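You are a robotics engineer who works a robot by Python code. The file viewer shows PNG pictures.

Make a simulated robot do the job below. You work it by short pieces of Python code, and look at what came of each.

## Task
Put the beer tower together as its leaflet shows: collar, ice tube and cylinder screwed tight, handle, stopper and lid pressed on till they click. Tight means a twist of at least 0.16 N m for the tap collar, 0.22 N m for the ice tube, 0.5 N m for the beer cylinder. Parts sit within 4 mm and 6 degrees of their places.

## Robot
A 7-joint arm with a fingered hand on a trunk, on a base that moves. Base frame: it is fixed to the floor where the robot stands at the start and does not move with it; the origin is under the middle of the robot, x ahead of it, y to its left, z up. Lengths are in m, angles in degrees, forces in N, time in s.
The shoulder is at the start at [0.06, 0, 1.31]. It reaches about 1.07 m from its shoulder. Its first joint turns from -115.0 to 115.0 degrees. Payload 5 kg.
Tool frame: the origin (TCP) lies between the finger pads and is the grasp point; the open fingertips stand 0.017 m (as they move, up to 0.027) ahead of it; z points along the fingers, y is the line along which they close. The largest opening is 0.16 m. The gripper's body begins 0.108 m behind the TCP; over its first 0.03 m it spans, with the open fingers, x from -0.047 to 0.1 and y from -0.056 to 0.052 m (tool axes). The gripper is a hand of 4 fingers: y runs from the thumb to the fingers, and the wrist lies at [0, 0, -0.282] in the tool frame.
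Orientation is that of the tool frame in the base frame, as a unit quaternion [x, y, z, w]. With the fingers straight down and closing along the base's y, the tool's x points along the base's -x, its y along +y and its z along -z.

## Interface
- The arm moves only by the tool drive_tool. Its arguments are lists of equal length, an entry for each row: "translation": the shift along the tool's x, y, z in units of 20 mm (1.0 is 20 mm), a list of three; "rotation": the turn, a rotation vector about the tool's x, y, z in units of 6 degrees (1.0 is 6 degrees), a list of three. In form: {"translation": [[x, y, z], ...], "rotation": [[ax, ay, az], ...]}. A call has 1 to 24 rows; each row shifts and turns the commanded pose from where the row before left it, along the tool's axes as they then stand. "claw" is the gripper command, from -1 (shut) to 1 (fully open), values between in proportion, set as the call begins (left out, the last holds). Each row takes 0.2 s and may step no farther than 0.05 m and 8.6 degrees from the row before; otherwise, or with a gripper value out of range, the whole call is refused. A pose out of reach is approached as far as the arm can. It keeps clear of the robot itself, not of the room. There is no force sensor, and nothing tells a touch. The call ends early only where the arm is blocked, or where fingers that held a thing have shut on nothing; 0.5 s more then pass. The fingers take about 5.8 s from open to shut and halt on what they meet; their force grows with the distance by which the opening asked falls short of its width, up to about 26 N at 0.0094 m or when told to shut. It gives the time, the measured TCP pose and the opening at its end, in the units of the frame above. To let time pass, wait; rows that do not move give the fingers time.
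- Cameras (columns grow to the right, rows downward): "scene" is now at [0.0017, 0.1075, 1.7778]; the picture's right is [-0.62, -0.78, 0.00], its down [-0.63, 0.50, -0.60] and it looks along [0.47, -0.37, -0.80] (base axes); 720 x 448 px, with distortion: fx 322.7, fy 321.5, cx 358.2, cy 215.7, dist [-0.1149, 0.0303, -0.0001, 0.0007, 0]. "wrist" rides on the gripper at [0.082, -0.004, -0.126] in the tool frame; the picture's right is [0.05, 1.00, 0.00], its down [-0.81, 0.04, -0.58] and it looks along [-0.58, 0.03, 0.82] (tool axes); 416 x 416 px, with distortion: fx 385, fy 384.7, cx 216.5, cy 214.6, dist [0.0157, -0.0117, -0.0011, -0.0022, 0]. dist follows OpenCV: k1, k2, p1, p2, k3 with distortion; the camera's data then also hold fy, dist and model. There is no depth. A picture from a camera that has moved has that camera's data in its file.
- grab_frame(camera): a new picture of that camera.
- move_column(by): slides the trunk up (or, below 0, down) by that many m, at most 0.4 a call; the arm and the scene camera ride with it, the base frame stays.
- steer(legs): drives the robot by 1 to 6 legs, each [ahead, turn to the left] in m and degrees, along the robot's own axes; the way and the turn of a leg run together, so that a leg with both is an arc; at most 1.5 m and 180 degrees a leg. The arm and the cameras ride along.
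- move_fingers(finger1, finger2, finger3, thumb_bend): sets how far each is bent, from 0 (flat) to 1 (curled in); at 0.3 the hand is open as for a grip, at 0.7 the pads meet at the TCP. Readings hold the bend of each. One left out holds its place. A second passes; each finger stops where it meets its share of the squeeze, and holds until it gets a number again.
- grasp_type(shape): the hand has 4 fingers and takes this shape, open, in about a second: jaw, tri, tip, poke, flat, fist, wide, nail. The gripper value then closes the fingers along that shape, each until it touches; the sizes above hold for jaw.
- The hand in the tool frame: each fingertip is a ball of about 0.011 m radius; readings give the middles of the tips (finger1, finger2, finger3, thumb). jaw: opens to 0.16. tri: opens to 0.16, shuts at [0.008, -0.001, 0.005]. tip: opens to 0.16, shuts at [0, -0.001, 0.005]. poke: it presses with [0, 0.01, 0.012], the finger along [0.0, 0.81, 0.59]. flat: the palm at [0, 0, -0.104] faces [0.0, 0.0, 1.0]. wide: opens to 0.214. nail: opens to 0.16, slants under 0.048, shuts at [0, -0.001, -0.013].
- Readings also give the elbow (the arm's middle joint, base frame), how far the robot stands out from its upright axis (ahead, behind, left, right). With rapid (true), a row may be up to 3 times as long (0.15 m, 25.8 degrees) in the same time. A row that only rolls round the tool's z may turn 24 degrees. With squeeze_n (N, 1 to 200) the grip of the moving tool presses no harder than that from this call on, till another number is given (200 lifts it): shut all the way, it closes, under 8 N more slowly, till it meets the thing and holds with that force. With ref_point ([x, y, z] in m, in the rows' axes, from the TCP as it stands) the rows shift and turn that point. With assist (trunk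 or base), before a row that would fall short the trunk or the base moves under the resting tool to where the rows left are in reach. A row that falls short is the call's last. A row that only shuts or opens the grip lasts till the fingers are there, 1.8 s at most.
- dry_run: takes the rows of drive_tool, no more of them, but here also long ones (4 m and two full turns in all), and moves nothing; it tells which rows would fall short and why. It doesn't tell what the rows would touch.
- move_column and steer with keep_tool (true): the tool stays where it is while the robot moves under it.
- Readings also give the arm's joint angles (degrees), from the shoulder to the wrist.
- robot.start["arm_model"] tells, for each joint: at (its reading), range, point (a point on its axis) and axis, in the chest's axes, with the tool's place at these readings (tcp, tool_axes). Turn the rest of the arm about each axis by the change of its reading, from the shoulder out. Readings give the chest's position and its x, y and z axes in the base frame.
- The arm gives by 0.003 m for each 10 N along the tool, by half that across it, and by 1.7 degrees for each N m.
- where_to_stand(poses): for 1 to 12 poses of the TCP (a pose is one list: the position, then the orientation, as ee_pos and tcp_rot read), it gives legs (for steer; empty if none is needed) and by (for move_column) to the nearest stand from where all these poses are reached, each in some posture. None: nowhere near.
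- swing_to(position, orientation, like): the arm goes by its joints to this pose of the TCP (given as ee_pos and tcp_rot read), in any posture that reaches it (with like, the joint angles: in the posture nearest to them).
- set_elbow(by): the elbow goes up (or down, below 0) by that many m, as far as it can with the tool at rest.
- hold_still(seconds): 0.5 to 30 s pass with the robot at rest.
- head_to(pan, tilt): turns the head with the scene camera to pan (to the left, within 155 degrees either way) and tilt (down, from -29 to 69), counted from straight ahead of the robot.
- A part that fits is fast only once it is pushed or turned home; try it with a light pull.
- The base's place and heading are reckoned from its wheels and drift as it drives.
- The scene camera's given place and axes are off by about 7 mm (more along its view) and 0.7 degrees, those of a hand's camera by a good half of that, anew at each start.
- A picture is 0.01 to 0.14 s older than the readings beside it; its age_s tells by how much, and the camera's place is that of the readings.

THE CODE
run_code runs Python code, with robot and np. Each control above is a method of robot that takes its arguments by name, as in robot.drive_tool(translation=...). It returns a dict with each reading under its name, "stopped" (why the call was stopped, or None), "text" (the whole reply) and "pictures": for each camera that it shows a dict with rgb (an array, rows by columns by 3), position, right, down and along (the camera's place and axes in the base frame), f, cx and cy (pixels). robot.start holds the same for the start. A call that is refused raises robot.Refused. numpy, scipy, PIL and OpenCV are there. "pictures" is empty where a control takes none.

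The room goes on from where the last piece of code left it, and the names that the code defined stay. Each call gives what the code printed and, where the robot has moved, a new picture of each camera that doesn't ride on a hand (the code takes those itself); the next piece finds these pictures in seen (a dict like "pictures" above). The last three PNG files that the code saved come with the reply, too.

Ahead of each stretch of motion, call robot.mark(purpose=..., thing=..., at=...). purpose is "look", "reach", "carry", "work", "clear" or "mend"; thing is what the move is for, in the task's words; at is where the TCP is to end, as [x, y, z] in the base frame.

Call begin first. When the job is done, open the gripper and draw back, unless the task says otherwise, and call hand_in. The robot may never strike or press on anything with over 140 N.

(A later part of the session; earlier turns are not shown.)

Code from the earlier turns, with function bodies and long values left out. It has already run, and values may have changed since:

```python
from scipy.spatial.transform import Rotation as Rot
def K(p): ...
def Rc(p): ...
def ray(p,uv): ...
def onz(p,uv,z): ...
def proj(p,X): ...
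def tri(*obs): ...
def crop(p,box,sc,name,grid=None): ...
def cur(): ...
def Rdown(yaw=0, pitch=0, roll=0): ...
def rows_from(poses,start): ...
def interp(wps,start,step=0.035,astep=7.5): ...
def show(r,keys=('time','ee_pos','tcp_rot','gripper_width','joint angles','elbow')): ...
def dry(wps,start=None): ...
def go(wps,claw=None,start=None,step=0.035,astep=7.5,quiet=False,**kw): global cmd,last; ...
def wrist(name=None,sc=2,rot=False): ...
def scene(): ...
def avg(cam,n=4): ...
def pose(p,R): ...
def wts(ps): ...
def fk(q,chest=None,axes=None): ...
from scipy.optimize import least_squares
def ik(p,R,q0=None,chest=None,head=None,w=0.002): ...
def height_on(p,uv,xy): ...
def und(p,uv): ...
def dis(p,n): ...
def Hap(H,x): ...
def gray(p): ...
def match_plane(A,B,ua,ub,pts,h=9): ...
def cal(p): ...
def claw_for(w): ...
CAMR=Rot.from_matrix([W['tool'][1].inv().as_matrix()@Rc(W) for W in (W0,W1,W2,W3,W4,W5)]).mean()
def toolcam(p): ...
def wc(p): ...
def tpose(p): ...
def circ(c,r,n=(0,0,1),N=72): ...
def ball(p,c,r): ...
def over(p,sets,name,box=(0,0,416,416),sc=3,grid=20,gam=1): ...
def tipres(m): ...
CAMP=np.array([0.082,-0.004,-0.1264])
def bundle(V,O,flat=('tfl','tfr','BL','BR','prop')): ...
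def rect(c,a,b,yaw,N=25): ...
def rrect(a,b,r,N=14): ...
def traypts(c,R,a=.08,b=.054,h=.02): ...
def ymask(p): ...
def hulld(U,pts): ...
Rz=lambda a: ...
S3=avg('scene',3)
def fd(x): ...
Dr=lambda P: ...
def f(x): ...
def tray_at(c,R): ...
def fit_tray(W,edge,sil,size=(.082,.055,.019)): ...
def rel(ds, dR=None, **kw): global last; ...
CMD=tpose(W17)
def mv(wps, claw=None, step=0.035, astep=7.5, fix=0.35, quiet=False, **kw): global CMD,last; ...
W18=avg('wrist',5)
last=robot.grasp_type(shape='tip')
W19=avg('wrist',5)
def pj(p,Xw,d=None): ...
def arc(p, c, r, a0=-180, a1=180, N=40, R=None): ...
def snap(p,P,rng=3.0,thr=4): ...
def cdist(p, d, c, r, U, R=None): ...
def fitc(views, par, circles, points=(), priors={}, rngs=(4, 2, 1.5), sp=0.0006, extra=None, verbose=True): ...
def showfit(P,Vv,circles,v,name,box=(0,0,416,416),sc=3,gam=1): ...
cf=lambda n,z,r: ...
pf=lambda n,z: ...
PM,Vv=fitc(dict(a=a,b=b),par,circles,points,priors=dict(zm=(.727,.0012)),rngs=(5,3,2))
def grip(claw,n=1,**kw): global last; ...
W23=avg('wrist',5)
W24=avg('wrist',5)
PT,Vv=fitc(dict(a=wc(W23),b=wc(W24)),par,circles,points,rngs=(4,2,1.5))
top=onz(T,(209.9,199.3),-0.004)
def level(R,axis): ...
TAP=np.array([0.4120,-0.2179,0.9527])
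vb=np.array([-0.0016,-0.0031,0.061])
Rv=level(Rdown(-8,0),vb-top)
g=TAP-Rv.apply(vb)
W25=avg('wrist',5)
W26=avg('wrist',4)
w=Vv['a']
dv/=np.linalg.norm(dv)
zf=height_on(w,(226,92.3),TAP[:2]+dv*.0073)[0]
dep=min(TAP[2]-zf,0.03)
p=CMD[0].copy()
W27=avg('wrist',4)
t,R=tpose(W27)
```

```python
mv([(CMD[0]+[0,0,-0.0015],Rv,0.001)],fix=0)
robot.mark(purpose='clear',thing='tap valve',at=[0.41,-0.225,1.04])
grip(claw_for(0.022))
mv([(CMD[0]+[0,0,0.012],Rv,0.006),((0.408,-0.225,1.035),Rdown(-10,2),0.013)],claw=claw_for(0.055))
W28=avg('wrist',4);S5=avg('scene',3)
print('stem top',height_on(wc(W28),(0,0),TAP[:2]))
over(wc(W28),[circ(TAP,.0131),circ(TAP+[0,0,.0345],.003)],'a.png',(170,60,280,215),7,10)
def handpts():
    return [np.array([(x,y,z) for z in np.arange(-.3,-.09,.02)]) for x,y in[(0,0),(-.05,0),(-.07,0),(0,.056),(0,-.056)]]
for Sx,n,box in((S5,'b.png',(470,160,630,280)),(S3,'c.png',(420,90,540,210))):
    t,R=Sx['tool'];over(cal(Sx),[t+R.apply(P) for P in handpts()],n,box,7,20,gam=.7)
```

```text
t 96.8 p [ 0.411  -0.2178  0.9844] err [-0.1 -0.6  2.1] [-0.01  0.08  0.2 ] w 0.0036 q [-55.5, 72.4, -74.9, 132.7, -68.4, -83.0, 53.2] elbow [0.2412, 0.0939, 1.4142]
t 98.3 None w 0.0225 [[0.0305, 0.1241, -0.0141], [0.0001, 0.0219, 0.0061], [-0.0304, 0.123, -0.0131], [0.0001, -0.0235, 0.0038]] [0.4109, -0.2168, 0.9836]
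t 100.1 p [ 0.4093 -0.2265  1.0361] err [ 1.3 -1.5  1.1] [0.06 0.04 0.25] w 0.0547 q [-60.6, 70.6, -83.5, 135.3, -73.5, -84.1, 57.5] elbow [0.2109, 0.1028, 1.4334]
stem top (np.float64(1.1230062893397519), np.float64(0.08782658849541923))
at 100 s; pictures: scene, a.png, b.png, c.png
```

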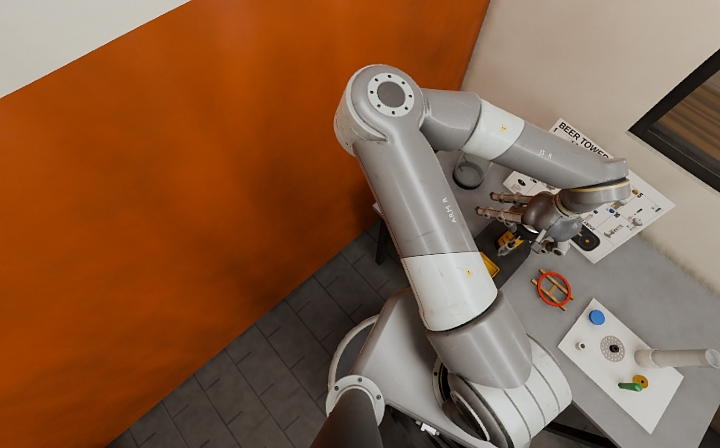

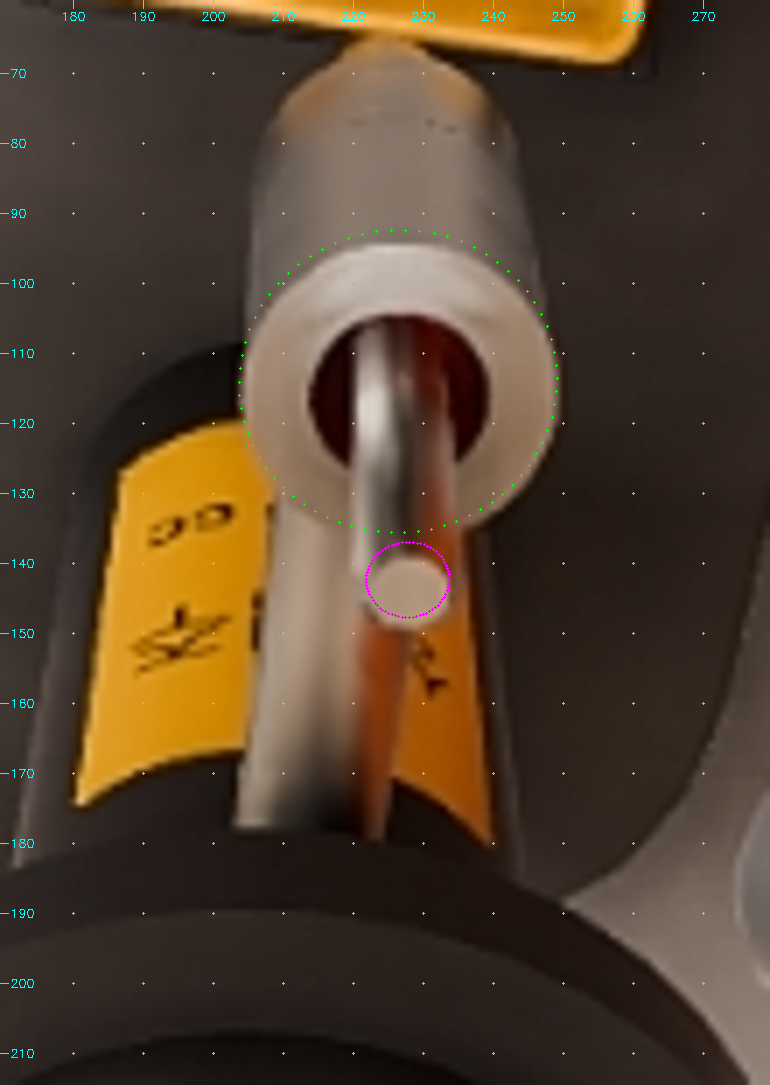

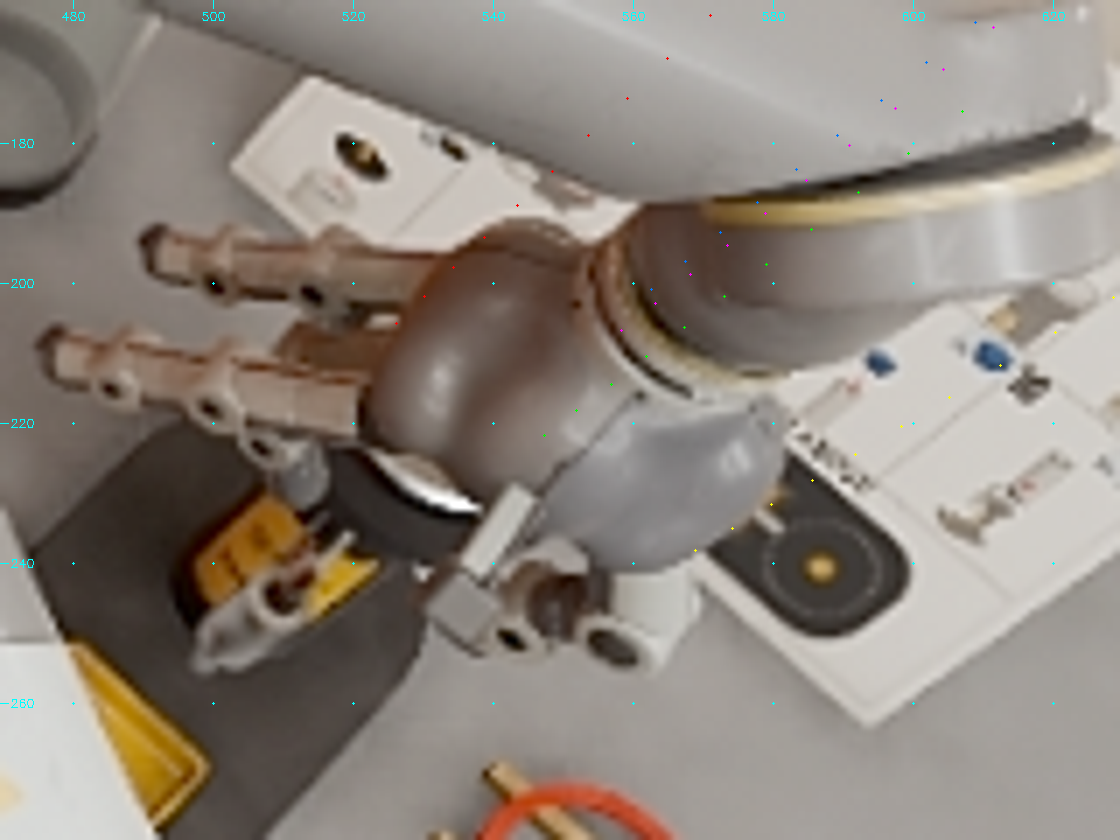

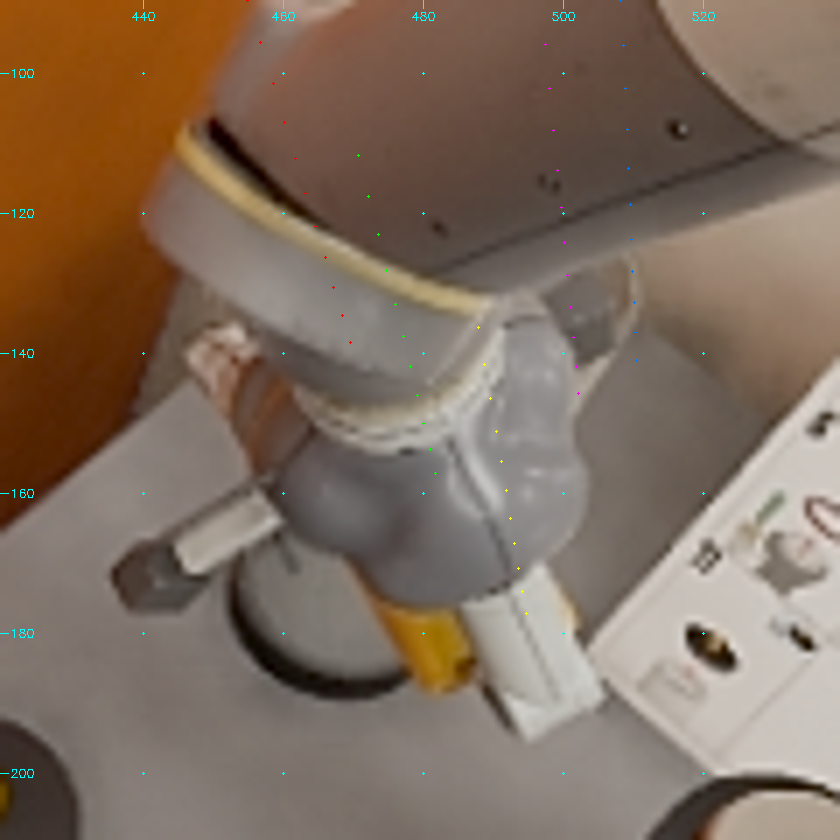

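```python
COL=np.array([PM['cx'],PM['cy'],PM['zm']])
Rg=Rdown(-38,17);hb=Rz(-38).apply([-1,0,0])
g=COL+[0,0,0.0128]-Rg.apply([0,-0.0005,0.005])
robot.mark(purpose='reach',thing='tap collar',at=g.tolist())
wps=[((0.385,-0.36,1.03),Rdown(-18,6)),((0.335,-0.62,0.92),Rdown(-34,15)),(g+hb*0.03+[0,0.02,0.115],Rg,0.03),(g+hb*0.012+[0,0,0.08],Rg,0.015)]
dry(wps+[(g,Rg)]);mv(wps,step=0.04,claw=claw_for(0.056))
W29=avg('wrist',4);S6=avg('scene',3)
over(wc(W29),[circ(COL,.018),circ(COL+[0,0,.0166],.018),circ((PM['tx'],PM['ty'],PM['zm']),.028)],'a.png')
```

```text
every row is in reach
fingertips at the last pose, as now bent (base frame): [[0.405, -0.669, 0.75], [0.379, -0.76, 0.738], [0.449, -0.708, 0.765], [0.33, -0.82, 0.741]]
t 104.7 p [ 0.3463 -0.78    0.8232] err [-0.9  1.6 -1. ] [-0.09 -0.   -0.13] w 0.0547 q [25.4, 96.8, -67.2, 89.3, -43.9, -74.6, 30.0] elbow [0.3787, -0.379, 1.2493]
at 105 s; pictures: scene, a.png
```

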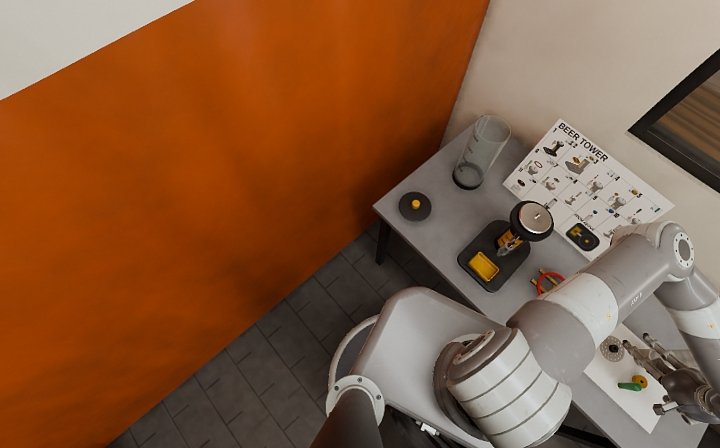

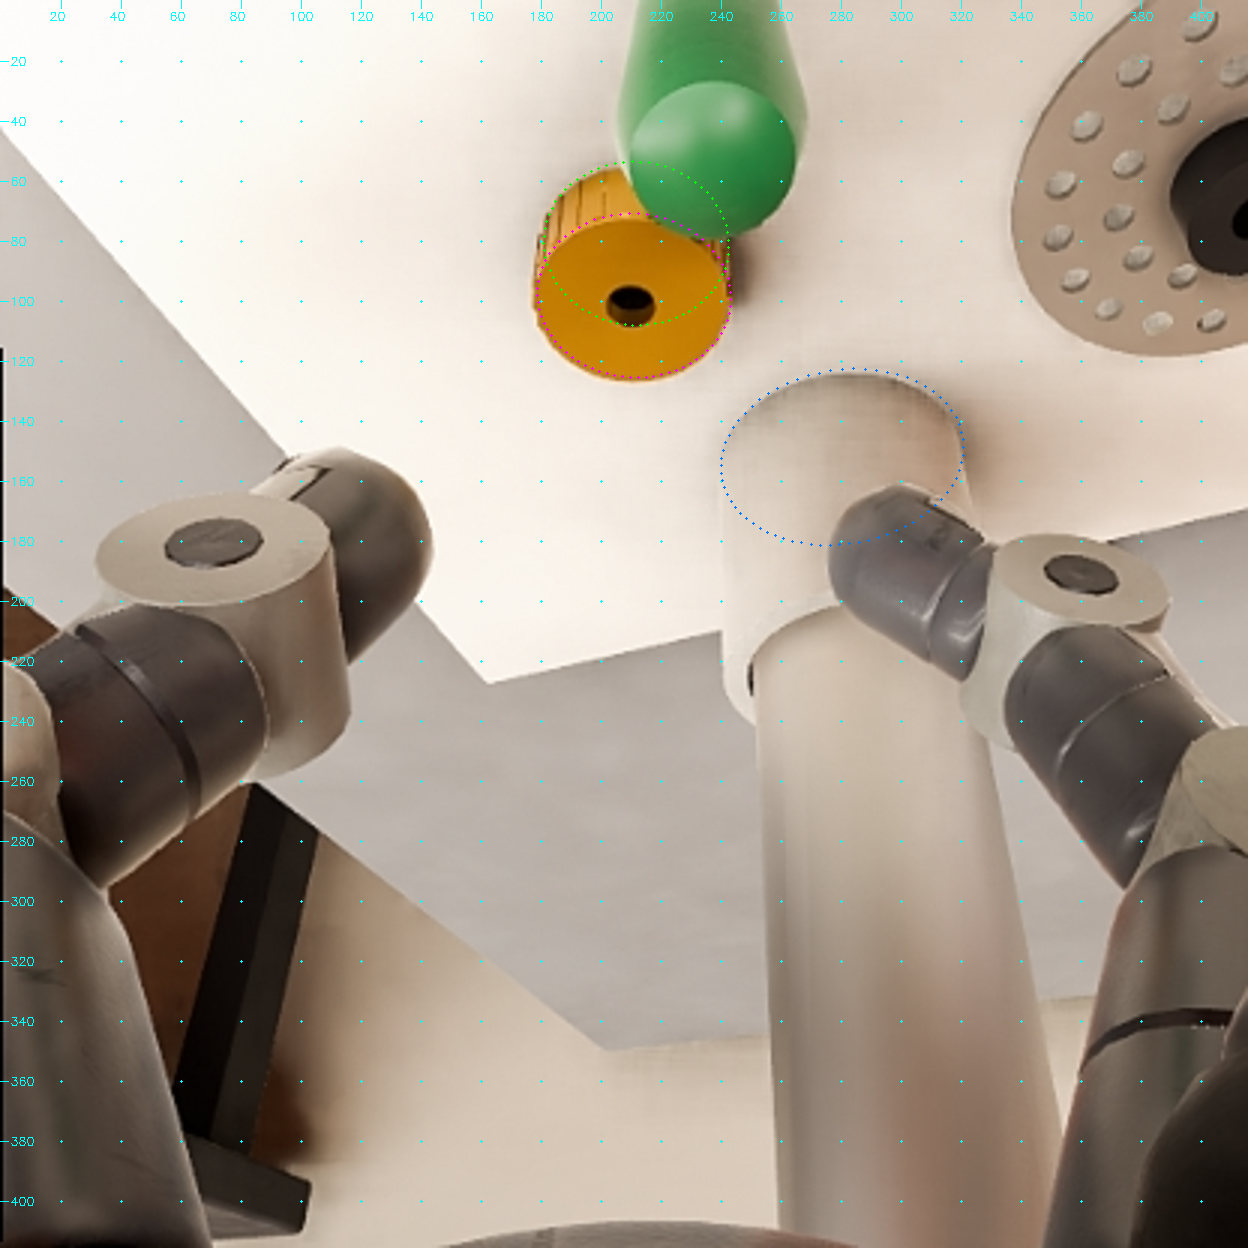

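```python
par=dict(PM);par['sR']=.039
circles=[]
for vv in 'ab':
    circles+=[(vv,cf('v','zm','hr'),-60,60),(vv,cf('v','hz','hr'),-70,70),(vv,cf('c','ct','cr'),100,260),(vv,cf('c','zm','cr'),-70,70),(vv,cf('g','zm','gr'),-70,70),(vv,cf('t','zm','tR'),-70,70)]
circles+=[('a',cf('s','sd','sR'),-180,180),('b',cf('s','sd','sR'),70,180),('a',cf('s','st','sr'),100,260),('a',cf('s','sd','sr'),-70,70),('a',cf('b','bt','br'),100,260),('b',cf('b','bt','br'),100,170),
 ('c',cf('c','ct','cr'),10,260),('c',cf('c','zm','cr'),20,70),('c',cf('t','zm','tR'),-70,70),('c',cf('s','sd','sR'),50,170),('d',cf('b','bt','br'),100,260),('d',cf('t','zm','tR'),-70,70),('d',cf('s','sd','sR'),-180,180)]
points=[('a',pf('m','zm'),(170,98.7)),('b',pf('m','zm'),(126.3,12.7)),('a',pf('s','st'),(163.5,285.2)),('b',pf('s','st'),(298,238.7)),('a',pf('c','ct'),(74.2,321.5)),('b',pf('c','ct'),(242.2,333.2)),('a',pf('g','gt'),(32.3,329)),('b',pf('g','gt'),(184.3,360.2)),('c',pf('c','ct'),(209.6,101.2)),('c',pf('g','gt'),(237,53)),('d',pf('s','st'),(156.7,315.7)),('d',pf('c','ct'),(123,347.5))]
PM,Vv=fitc(dict(a=wc(W18),b=wc(W19),c=wc(W29),d=wc(W23)),par,circles,points,priors=dict(zm=(.727,.0015)),rngs=(3,2,1.5))
COL=np.array([PM['cx'],PM['cy'],PM['zm']]);g=COL+[0,0,0.0128]-Rg.apply([0,-0.0005,0.005])
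mv([(g+hb*0.003+[0,0,0.05],Rg,0.01),(g+[0,0,0.02],Rg,0.008),(g+[0,0,0.008],Rg,0.004)],claw=claw_for(0.05))
W30=avg('wrist',4)
over(wc(W30),[circ(COL,.018),circ(COL+[0,0,.0166],.018),circ((PM['tx'],PM['ty'],PM['zm']),.028)],'a.png')
```

```text
{'zm': '0.7261~0.8', 'mx': '0.3178~0.5', 'my': '-0.5321~0.5', 'vx': '0.3545~0.4', 'vy': '-0.5918~0.5', 'vt': '0.7923~20.0', 'hz': '0.7461~0.8', 'hr': '0.0120~0.2', 'sx': '0.4070~0.5', 'sy': '-0.6902~0.6', 'st': '0.7406~0.8', 'sd': '0.7275~0.7', 'sR': '0.0406~0.1', 'sr': '0.0114~0.2', 'cx': '0.3576~0.5', 'cy': '-0.7912~0.8', 'ct': '0.7430~0.8', 'cr': '0.0179~0.1', 'gx': '0.3168~0.5', 'gy': '-0.7474~0.7', 'gt': '0.7946~0.7', 'gr': '0.0087~0.2', 'bx': '0.4645~0.7', 'by': '-0.6040~0.7', 'bt': '0.7491~1.0', 'br': '0.0235~0.3', 'tx': '0.4313~0.6', 'ty': '-0.7855~0.8', 'tR': '0.0279~0.2'}
{'a': [-0.1, -0.4, 0.3], 'b': [0.1, 0.3, 0.3], 'c': [-0.0, 0.1, -0.3], 'd': [0.1, 0.0, -0.1]} rms 0.446672997660472
t 107.2 p [ 0.3565 -0.789   0.7516] err [-0.3  0.9 -0.1] [-0.09 -0.   -0.13] w 0.0506 q [28.3, 103.9, -65.3, 79.5, -42.0, -69.0, 30.9] elbow [0.3578, -0.3927, 1.2005]
at 107 s; pictures: scene, a.png
```

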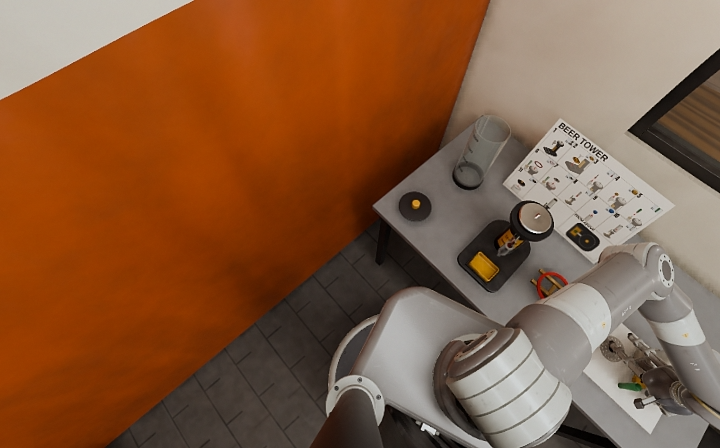

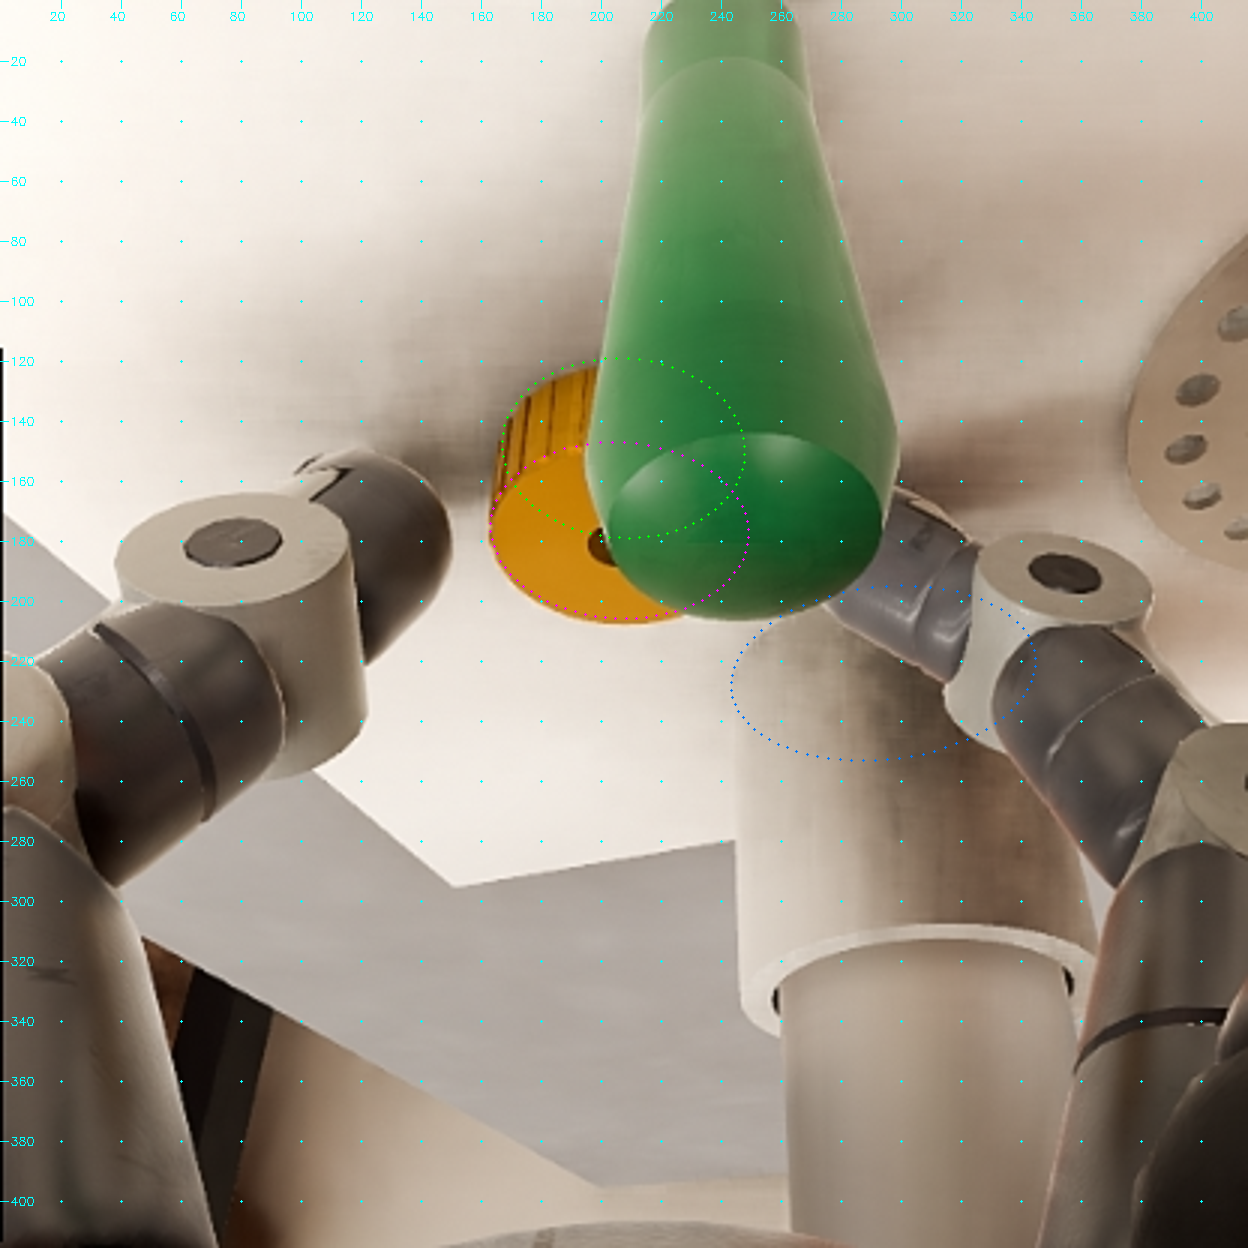

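```python
mv([(g+[0,0,0.0002]-hb*0.0005,Rg,0.003)],claw=claw_for(0.043))
grip(-1,squeeze_n=14);grip(-1,2)
W31=avg('wrist',4);print(tpose(W31)[0]-g)
over(wc(W31),[circ(COL,.018),circ(COL+[0,0,.0169],.018)],'a.png',(110,100,310,260),5)
robot.mark(purpose='carry',thing='tap collar',at=[0.412,-0.218,0.962])
mv([(g+[0,0,0.006],Rg,0.003),(g+hb*0.004+[0,0,0.05],Rg,0.012),(g+hb*0.012+[0,0,0.09],Rg,0.015)])
print(last['fingertips'])
W32=avg('wrist',4);crop(W32,(110,100,310,260),5,'b.png',20)
```

```text
t 108.3 p [ 0.3552 -0.7898  0.7464] err [-2.   0.4  2.5] [-0.09  0.14  0.23] w 0.0399 q [28.9, 104.4, -65.2, 78.6, -42.0, -68.8, 30.4] elbow [0.3592, -0.3928, 1.1973]
t 109.9 None w 0.0313 [[0.0306, 0.1111, -0.0036], [0.0003, 0.0242, 0.0063], [-0.0307, 0.1124, -0.0065], [-0.0001, -0.0286, 0.0038]] [0.3564, -0.7906, 0.7479]
t 110.7 None w 0.0313 [[0.0296, 0.1045, -0.0002], [0.0003, 0.0242, 0.0063], [-0.03, 0.0956, 0.0047], [-0.0001, -0.0286, 0.0038]] [0.3566, -0.7907, 0.7474]
[-0.0002  0.      0.0039]
t 113.1 p [ 0.3481 -0.7834  0.8334] err [ 0.8 -0.9 -0.3] [0.01 0.1  0.24] w 0.0297 q [25.7, 95.7, -67.4, 89.4, -44.9, -75.0, 29.8] elbow [0.3797, -0.3801, 1.2582]
[[0.0301, 0.0952, 0.0044], [-0.0003, 0.0249, 0.0056], [-0.0305, 0.0939, 0.0052], [-0.0001, -0.0286, 0.0038]]
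at 113 s; pictures: scene, a.png, b.png
```

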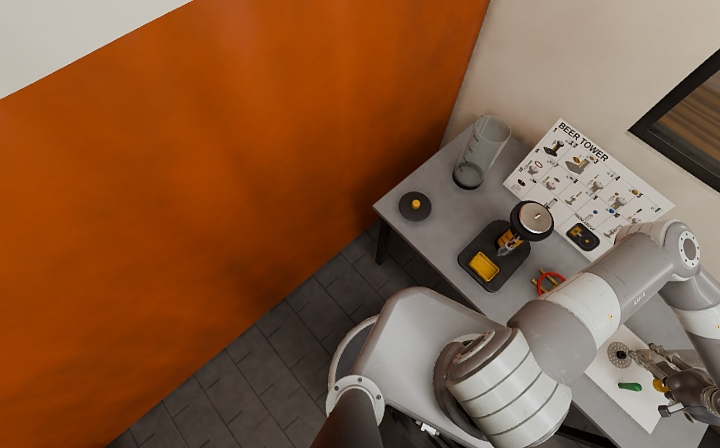

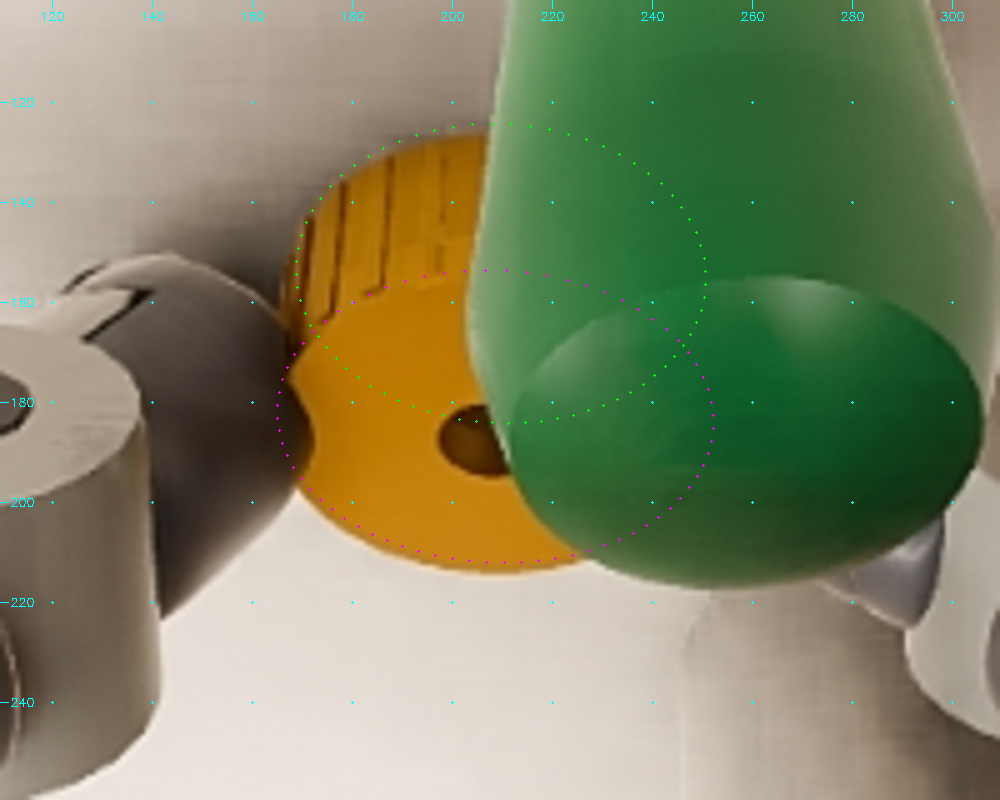

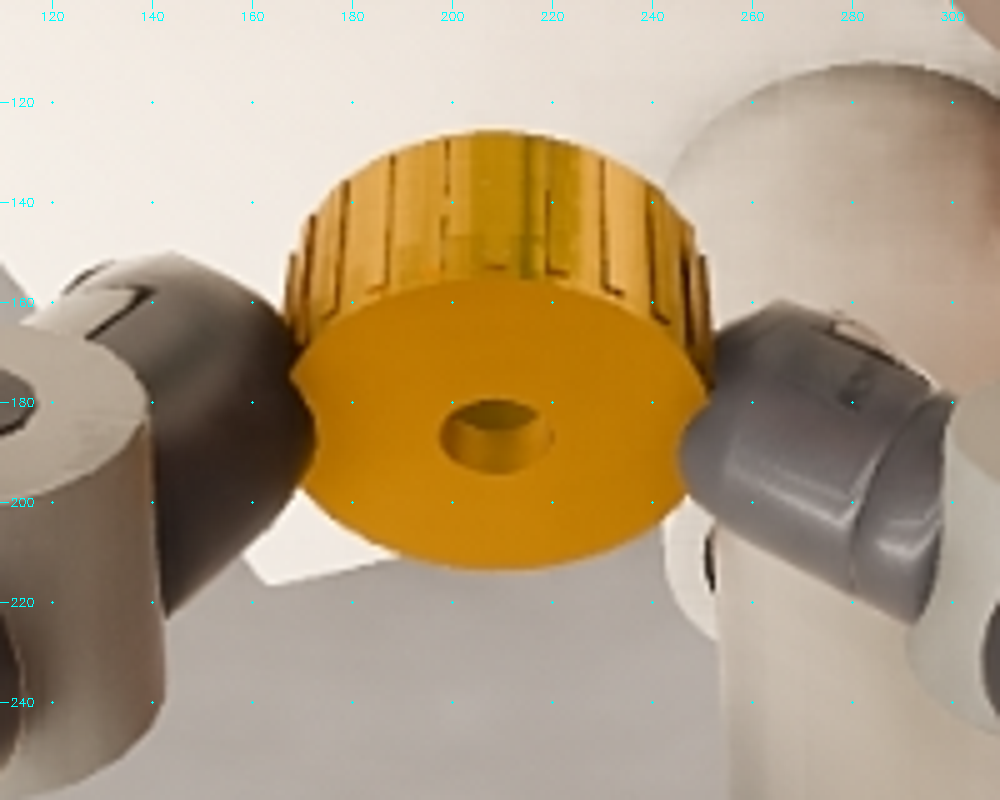

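```python
def fit_held(W,c0,R0,circs,pri=(0.001,3),free_r=0.0003,name='a.png',box=(110,100,310,260),sc=5,rngs=(4,2,1.5),pts=()):
    # circs: (height above the origin along the part's axis, radius, a0, a1); all in the tool frame
    T=toolcam(W);n=len(circs);x=np.r_[c0,0,0,np.zeros(n)]
    def un(x):
        R=R0*Rot.from_rotvec([x[3],x[4],0]);return [(x[:3]+R.apply([0,0,h]),r+x[5+i]) for i,(h,r,_,_) in enumerate(circs)],R
    for rg in rngs:
        cs,R=un(x);E=[snap(T,arc(T,c,r,a0,a1,max(8,int((a1-a0)/6)),R),rg) for (c,r),(_,_,a0,a1) in zip(cs,circs)]
        def f(x):
            cs,R=un(x);return np.concatenate([cdist(T,None,c,r,e,R)/.6 for (c,r),e in zip(cs,E) if len(e)]+[(x[:3]-c0)/pri[0],x[3:5]/np.radians(pri[1]),x[5:]/free_r]+[(pj(T,x[:3]+R.apply([0,0,h]))[0]-uv)/.3 for h,uv in pts])
        r=least_squares(f,x,x_scale=.001,loss='soft_l1',f_scale=1.5);x=r.x
    cs,R=un(x);print('origin',x[:3],'shift mm',((x[:3]-c0)*1000).round(1),'tilt',np.degrees(x[3:5]).round(1),'axis',R.apply([0,0,-1]),'r',[round(r_,4) for _,r_ in cs],'rms',np.sqrt(np.mean(r.fun**2)).round(2))
    over(T,[arc(T,c,r_,a0,a1,40,R) for (c,r_),(_,_,a0,a1) in zip(cs,circs)],name,box,sc);return x[:3],R
def intool(W,P):
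    t,R=tpose(W);return R.inv().apply(np.array(P)-t),R.inv()
c0,R0=intool(W31,COL+[0,0,.0169]);print(c0)
ccs=[(0,.0177,-60,60),(0,.0177,120,240),(0,.0046,-180,180),(-.0169,.0179,-70,70)]
cT,cR=fit_held(W32,c0,R0,ccs)
```

```text
[-0.0002 -0.0004  0.0049]
origin [-0.0005 -0.0004  0.004 ] shift mm [-0.3  0.  -0.8] tilt [-1.  -0.1] axis [ 0.2794 -0.0136  0.9601] r [np.float64(0.0181), np.float64(0.0177), np.float64(0.0046), np.float64(0.018)] rms 0.54
at 113 s; pictures: a.png
```

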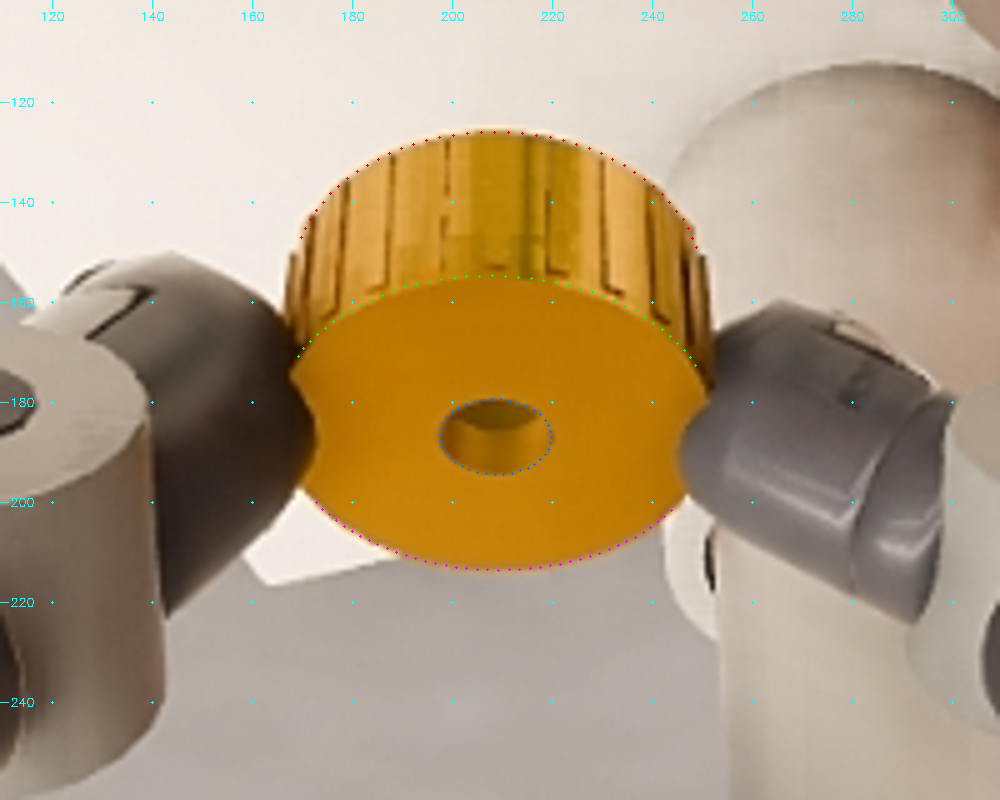

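```python
def holder(o,R,pitch=0):
    R0=level(Rdown(0,pitch),R.apply([0,0,-1.]))
    def at(P,yaw,st=None):
        Rr=Rz(yaw)*R0;w=(np.array(P,float)-Rr.apply(o),Rr);return w if st is None else w+(st,)
    return at
from scipy.interpolate import PchipInterpolator
def path(at,pts,step=0.035,astep=7.5):
    # pts: (xyz, yaw); smooth curve, one waypoint a row
    Y=np.array([np.r_[p,y] for p,y in pts],float);d=np.diff(Y,axis=0)
    s_=np.r_[0,np.cumsum(np.maximum(np.linalg.norm(d[:,:3],axis=1)/step,np.abs(d[:,3])/astep))]
    F=PchipInterpolator(s_,Y);ss=np.linspace(0,s_[-1],600);Z=F(ss);d=np.diff(Z,axis=0)
    c=np.r_[0,np.cumsum(np.maximum(np.linalg.norm(d[:,:3],axis=1)/step,np.abs(d[:,3])/astep))]
    n=int(np.ceil(c[-1]));return [at(z[:3],z[3],0.049) for z in F(np.interp(np.linspace(0,c[-1],n+1)[1:],c,ss))]
at=holder(cT,cR,17)
STEM=TAP+[0,0,0.0345]
wps=path(at,[(CMD[0]+CMD[1].apply(cT),-38),((0.335,-0.68,0.90),-25),((0.36,-0.52,1.0),40),((0.39,-0.33,1.04),125),(STEM+[0,0,0.045],183),(STEM+[0,0,0.027],190)],astep=8.3)
scr=[at(TAP+[0,0,.008],y) for y in range(190,-51,-20)]
print(len(wps));d=dry(wps[2::3]+scr)
if 'every row' in d['text']:
    mv(wps,astep=8.5);print(last['text'])
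    W33=avg('wrist',5);t,R=tpose(W33)
    over(wc(W33),[circ(TAP,.0131),circ(STEM,.003),circ(t+R.apply(cT),.0046)],'a.png',(110,60,310,260),6)
```

```text
30
every row is in reach
fingertips at the last pose, as now bent (base frame): [[0.468, -0.134, 0.952], [0.433, -0.202, 0.959], [0.504, -0.179, 0.969], [0.392, -0.235, 0.96]]
t 120.8 p [ 0.4131 -0.2181  1.0165] err [-0.5 -0.2 -1.4] [ 0.03 -0.24  0.08] w 0.0297 q [-56.2, 105.4, -95.8, 119.5, -42.4, -137.9, -107.0] elbow [0.2387, 0.0953, 1.2136]
time: 120.8
ee_pos: [0.4131, -0.2181, 1.0165]
tcp_rot: [0.987, 0.086, -0.138, 0.019]
gripper_width: 0.0297
shape: tip
bend: [0.27, 0.63, 0.27, 0.62]
fingertips: [[0.0301, 0.0952, 0.0044], [-0.0003, 0.0249, 0.0056], [-0.0305, 0.0939, 0.0052], [-0.0001, -0.0286, 0.0038]]
joint angles: [-56.2, 105.4, -95.8, 119.5, -42.4, -137.9, -107.0]
elbow: [0.2387, 0.0953, 1.2136]
joints allow a turn about the tool's z of: [290.0, 0.0]
trunk travel left (down, up): [-0.919, 0.071]
robot x, y, heading: [-0.0275, -0.2272, 5.9]
stands out: [0.586, 0.302, 0.371, 0.345]
chest position: [-0.03, -0.2258, 1.3098]
chest axes: [[0.9945, 0.1051, -0.0001], [-0.1051, 0.9945, -0.0001], [0.0, 0.0001, 1.0]]
head pan, tilt: [28.0, 65.9]
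at 121 s; pictures: scene, a.png
```

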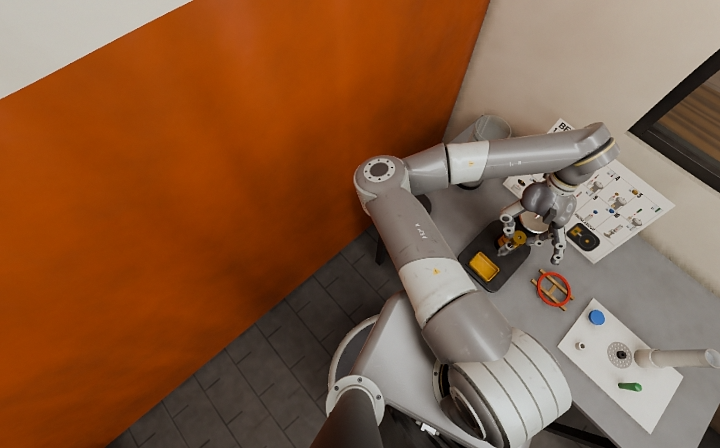

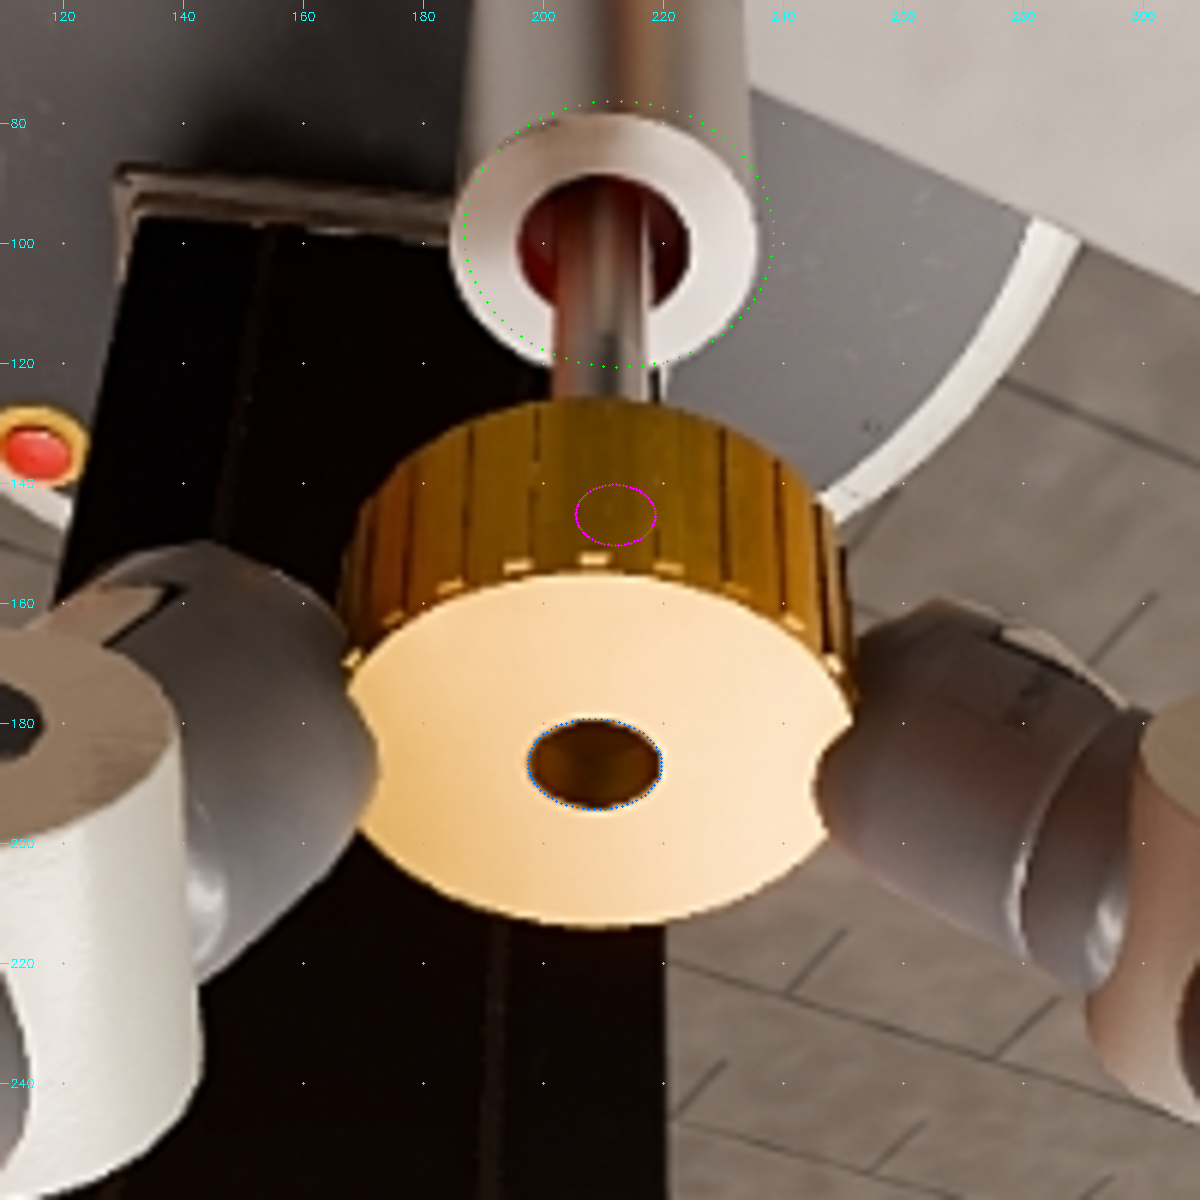

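```python
par=dict(tx=TAP[0],ty=TAP[1],tz=TAP[2],tR=.0131,tr=.0074)
vw=dict(a=wc(W23),b=wc(W24),c=wc(W26),d=wc(W28),e=wc(W33))
circles=[('a',cf('t','tz','tR'),-180,180),('a',cf('t','tz','tr'),-180,180)]+[(k,cf('t','tz','tR'),-110,110) for k in 'bcde']+[(k,cf('t','tz','tr'),-80,80) for k in 'bde']
PT,Vv=fitc(vw,par,circles,rngs=(4,2,1.5))
TAP=np.array([PT['tx'],PT['ty'],PT['tz']]);STEM=TAP+[0,0,.0345]
def cmdcam(W,C=None):
    t,R=C or CMD;q=dict(W);q['position']=t+R.apply(CAMP);q['right'],q['down'],q['along']=(R*CAMR).as_matrix().T;return cal(q)
def locate(w,c,circs,rngs=(5,2.5,1.5),name=None,box=(110,60,310,260),sc=5):
    x=np.array(c[:2],float)
    for rg in rngs:
        E=[snap(w,arc(w,np.r_[x,c[2]+h],r,a0,a1,max(8,int((a1-a0)/5))),rg) for h,r,a0,a1 in circs]
        rr=least_squares(lambda x:np.concatenate([cdist(w,None,np.r_[x,c[2]+h],r,e) for (h,r,_,_),e in zip(circs,E) if len(e)]),x,x_scale=.001,loss='soft_l1',f_scale=.7);x=rr.x
    if name:over(w,[arc(w,np.r_[x,c[2]+h],r,a0,a1) for h,r,a0,a1 in circs],name,box,sc)
    print('seen at',x,'off mm',((x-c[:2])*1000).round(2),'rms',np.sqrt(np.mean(rr.fun**2)).round(2),len(rr.fun));return np.r_[x-c[:2],0]
off=locate(cmdcam(W33),TAP,[(0,.0131,-140,140),(0,.0074,-110,110)],name='a.png')
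```

```text
{'tx': '0.4118~0.4', 'ty': '-0.2174~0.4', 'tz': '0.9543~0.8', 'tR': '0.0130~0.1', 'tr': '0.0073~0.1'}
{'a': [-0.0, -0.0, -0.2], 'b': [0.2, 0.3, 0.3], 'c': [-0.0, -0.1, 0.0], 'd': [-0.3, 0.3, -0.3], 'e': [0.1, -0.5, 0.1]} rms 0.36532760363465605
seen at [ 0.4111 -0.218 ] off mm [-0.74 -0.59] rms 0.16 100
at 121 s; pictures: a.png
```

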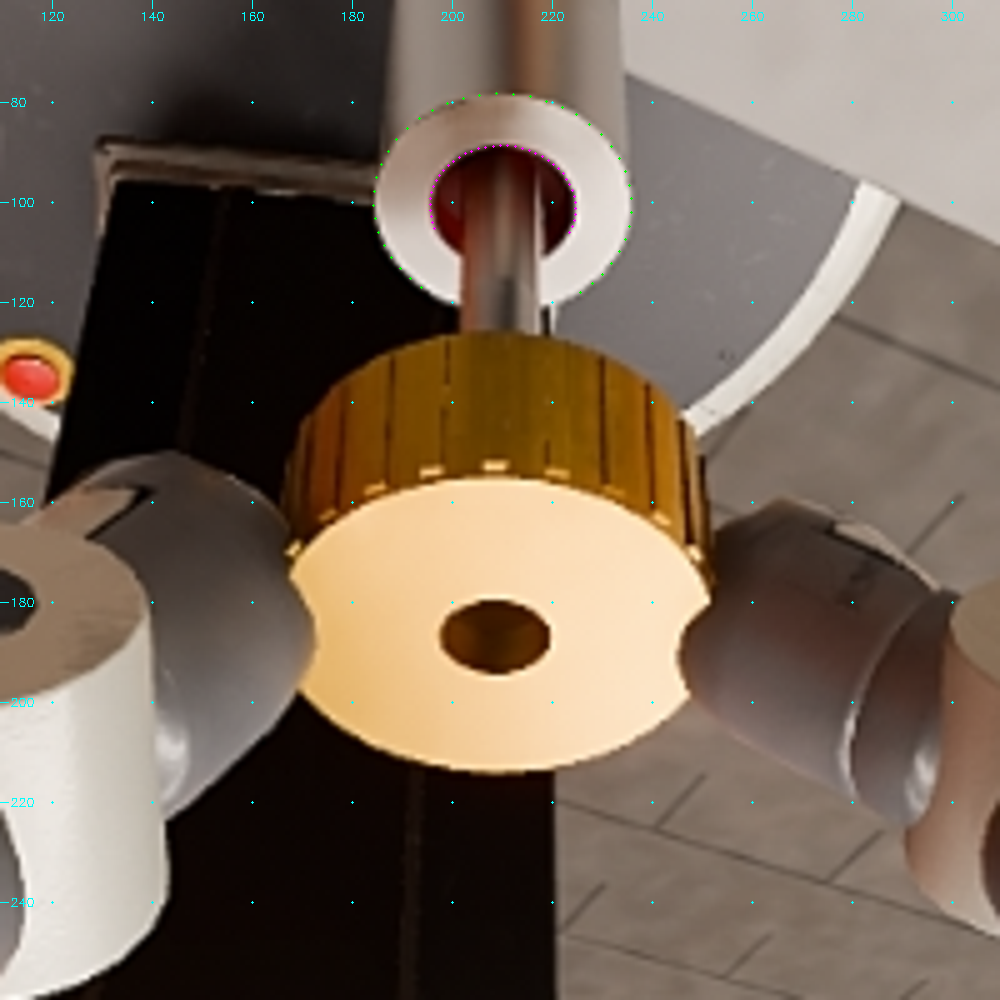

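```python
CMD=(CMD[0]-off,CMD[1])
mv([at(STEM+[0,0,0.008],190,0.005),at(STEM+[0,0,-0.003],190,0.0018)],fix=0)
W34=avg('wrist',4);t,R=tpose(W34);print(t+R.apply(cT)-STEM,last['fingertips'])
off=locate(cmdcam(W34),TAP,[(0,.0131,-70,70)],name='a.png')
```

```text
t 123.3 p [ 0.4124 -0.2181  0.9898] err [-1.  -0.7  0.3] [ 0.02 -0.24 -0.03] w 0.0297 q [-56.9, 104.0, -90.9, 119.3, -46.5, -129.7, -111.2] elbow [0.2363, 0.0947, 1.2166]
[-0.0009 -0.0004 -0.0029] [[0.0301, 0.0952, 0.0044], [-0.0003, 0.0249, 0.0056], [-0.0305, 0.0939, 0.0052], [-0.0001, -0.0286, 0.0038]]
seen at [ 0.4119 -0.2167] off mm [0.1  0.68] rms 0.32 28
at 123 s; pictures: scene, a.png
```

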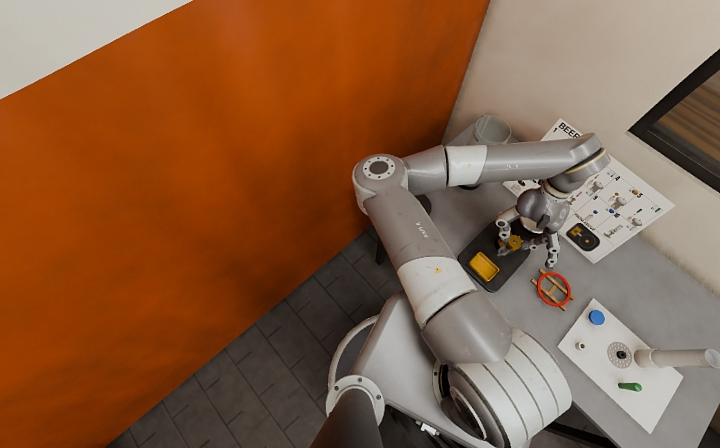

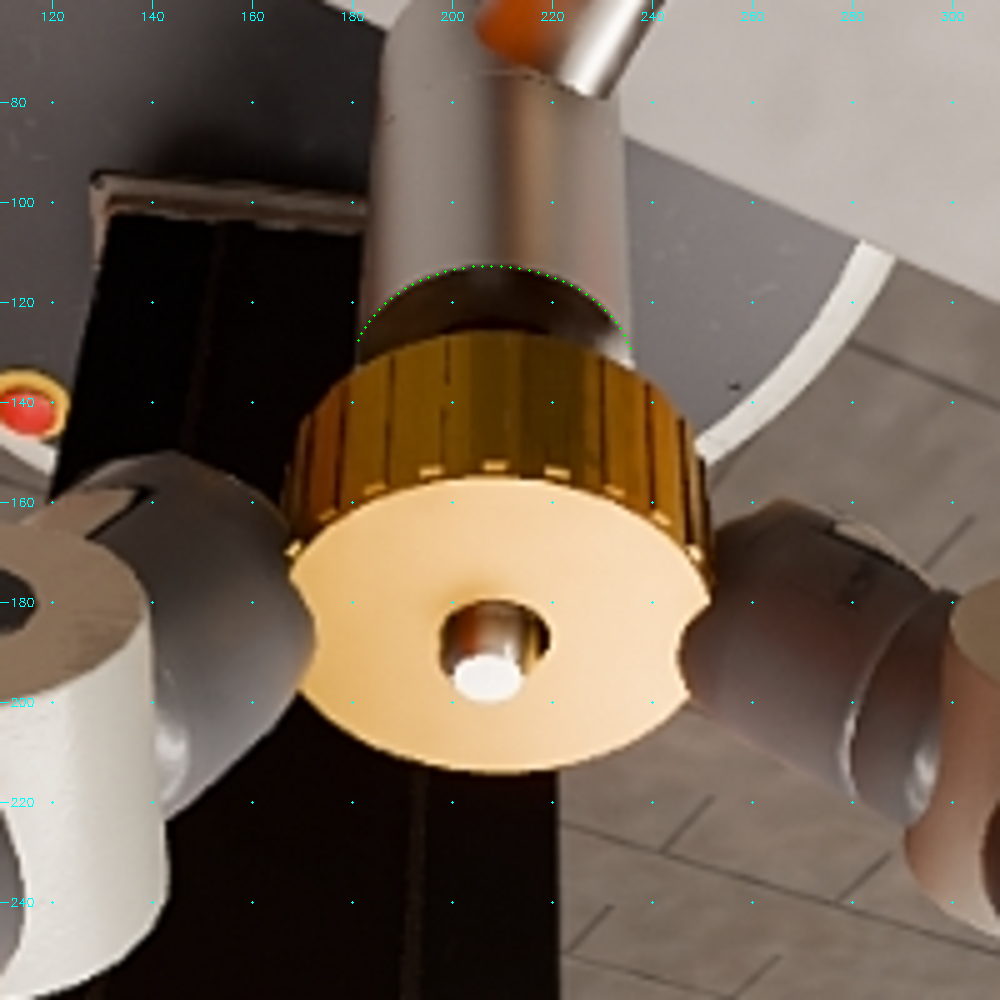

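```python
CMD=(CMD[0]-off*.5,CMD[1])
mv([at(TAP+[0,0,0.020],190,0.004),at(TAP+[0,0,0.007],190,0.0018)],fix=0)
W35=avg('wrist',4);t,R=tpose(W35);print(t+R.apply(cT)-TAP,last['fingertips'])
_=fit_held(W35,cT,cR,[ccs[0],ccs[3]],box=(110,60,310,260))
```

```text
t 125.8 p [ 0.4137 -0.2171  0.9659] err [0.3 0.3 0.9] [-0.09 -0.25 -0.02] w 0.0298 q [-57.2, 103.2, -87.3, 118.7, -48.9, -124.0, -113.7] elbow [0.2314, 0.0995, 1.2202]
[-0.0003  0.0003  0.0072] [[0.0301, 0.0952, 0.0044], [-0.0003, 0.0249, 0.0056], [-0.0305, 0.0939, 0.0052], [-0.0001, -0.0286, 0.0038]]
origin [-0.001  -0.0004  0.0036] shift mm [-0.5 -0.1 -0.4] tilt [-0.6  0.6] axis [ 0.2804 -0.0284  0.9595] r [np.float64(0.0179), np.float64(0.0179)] rms 0.34
at 126 s; pictures: scene, a.png
```

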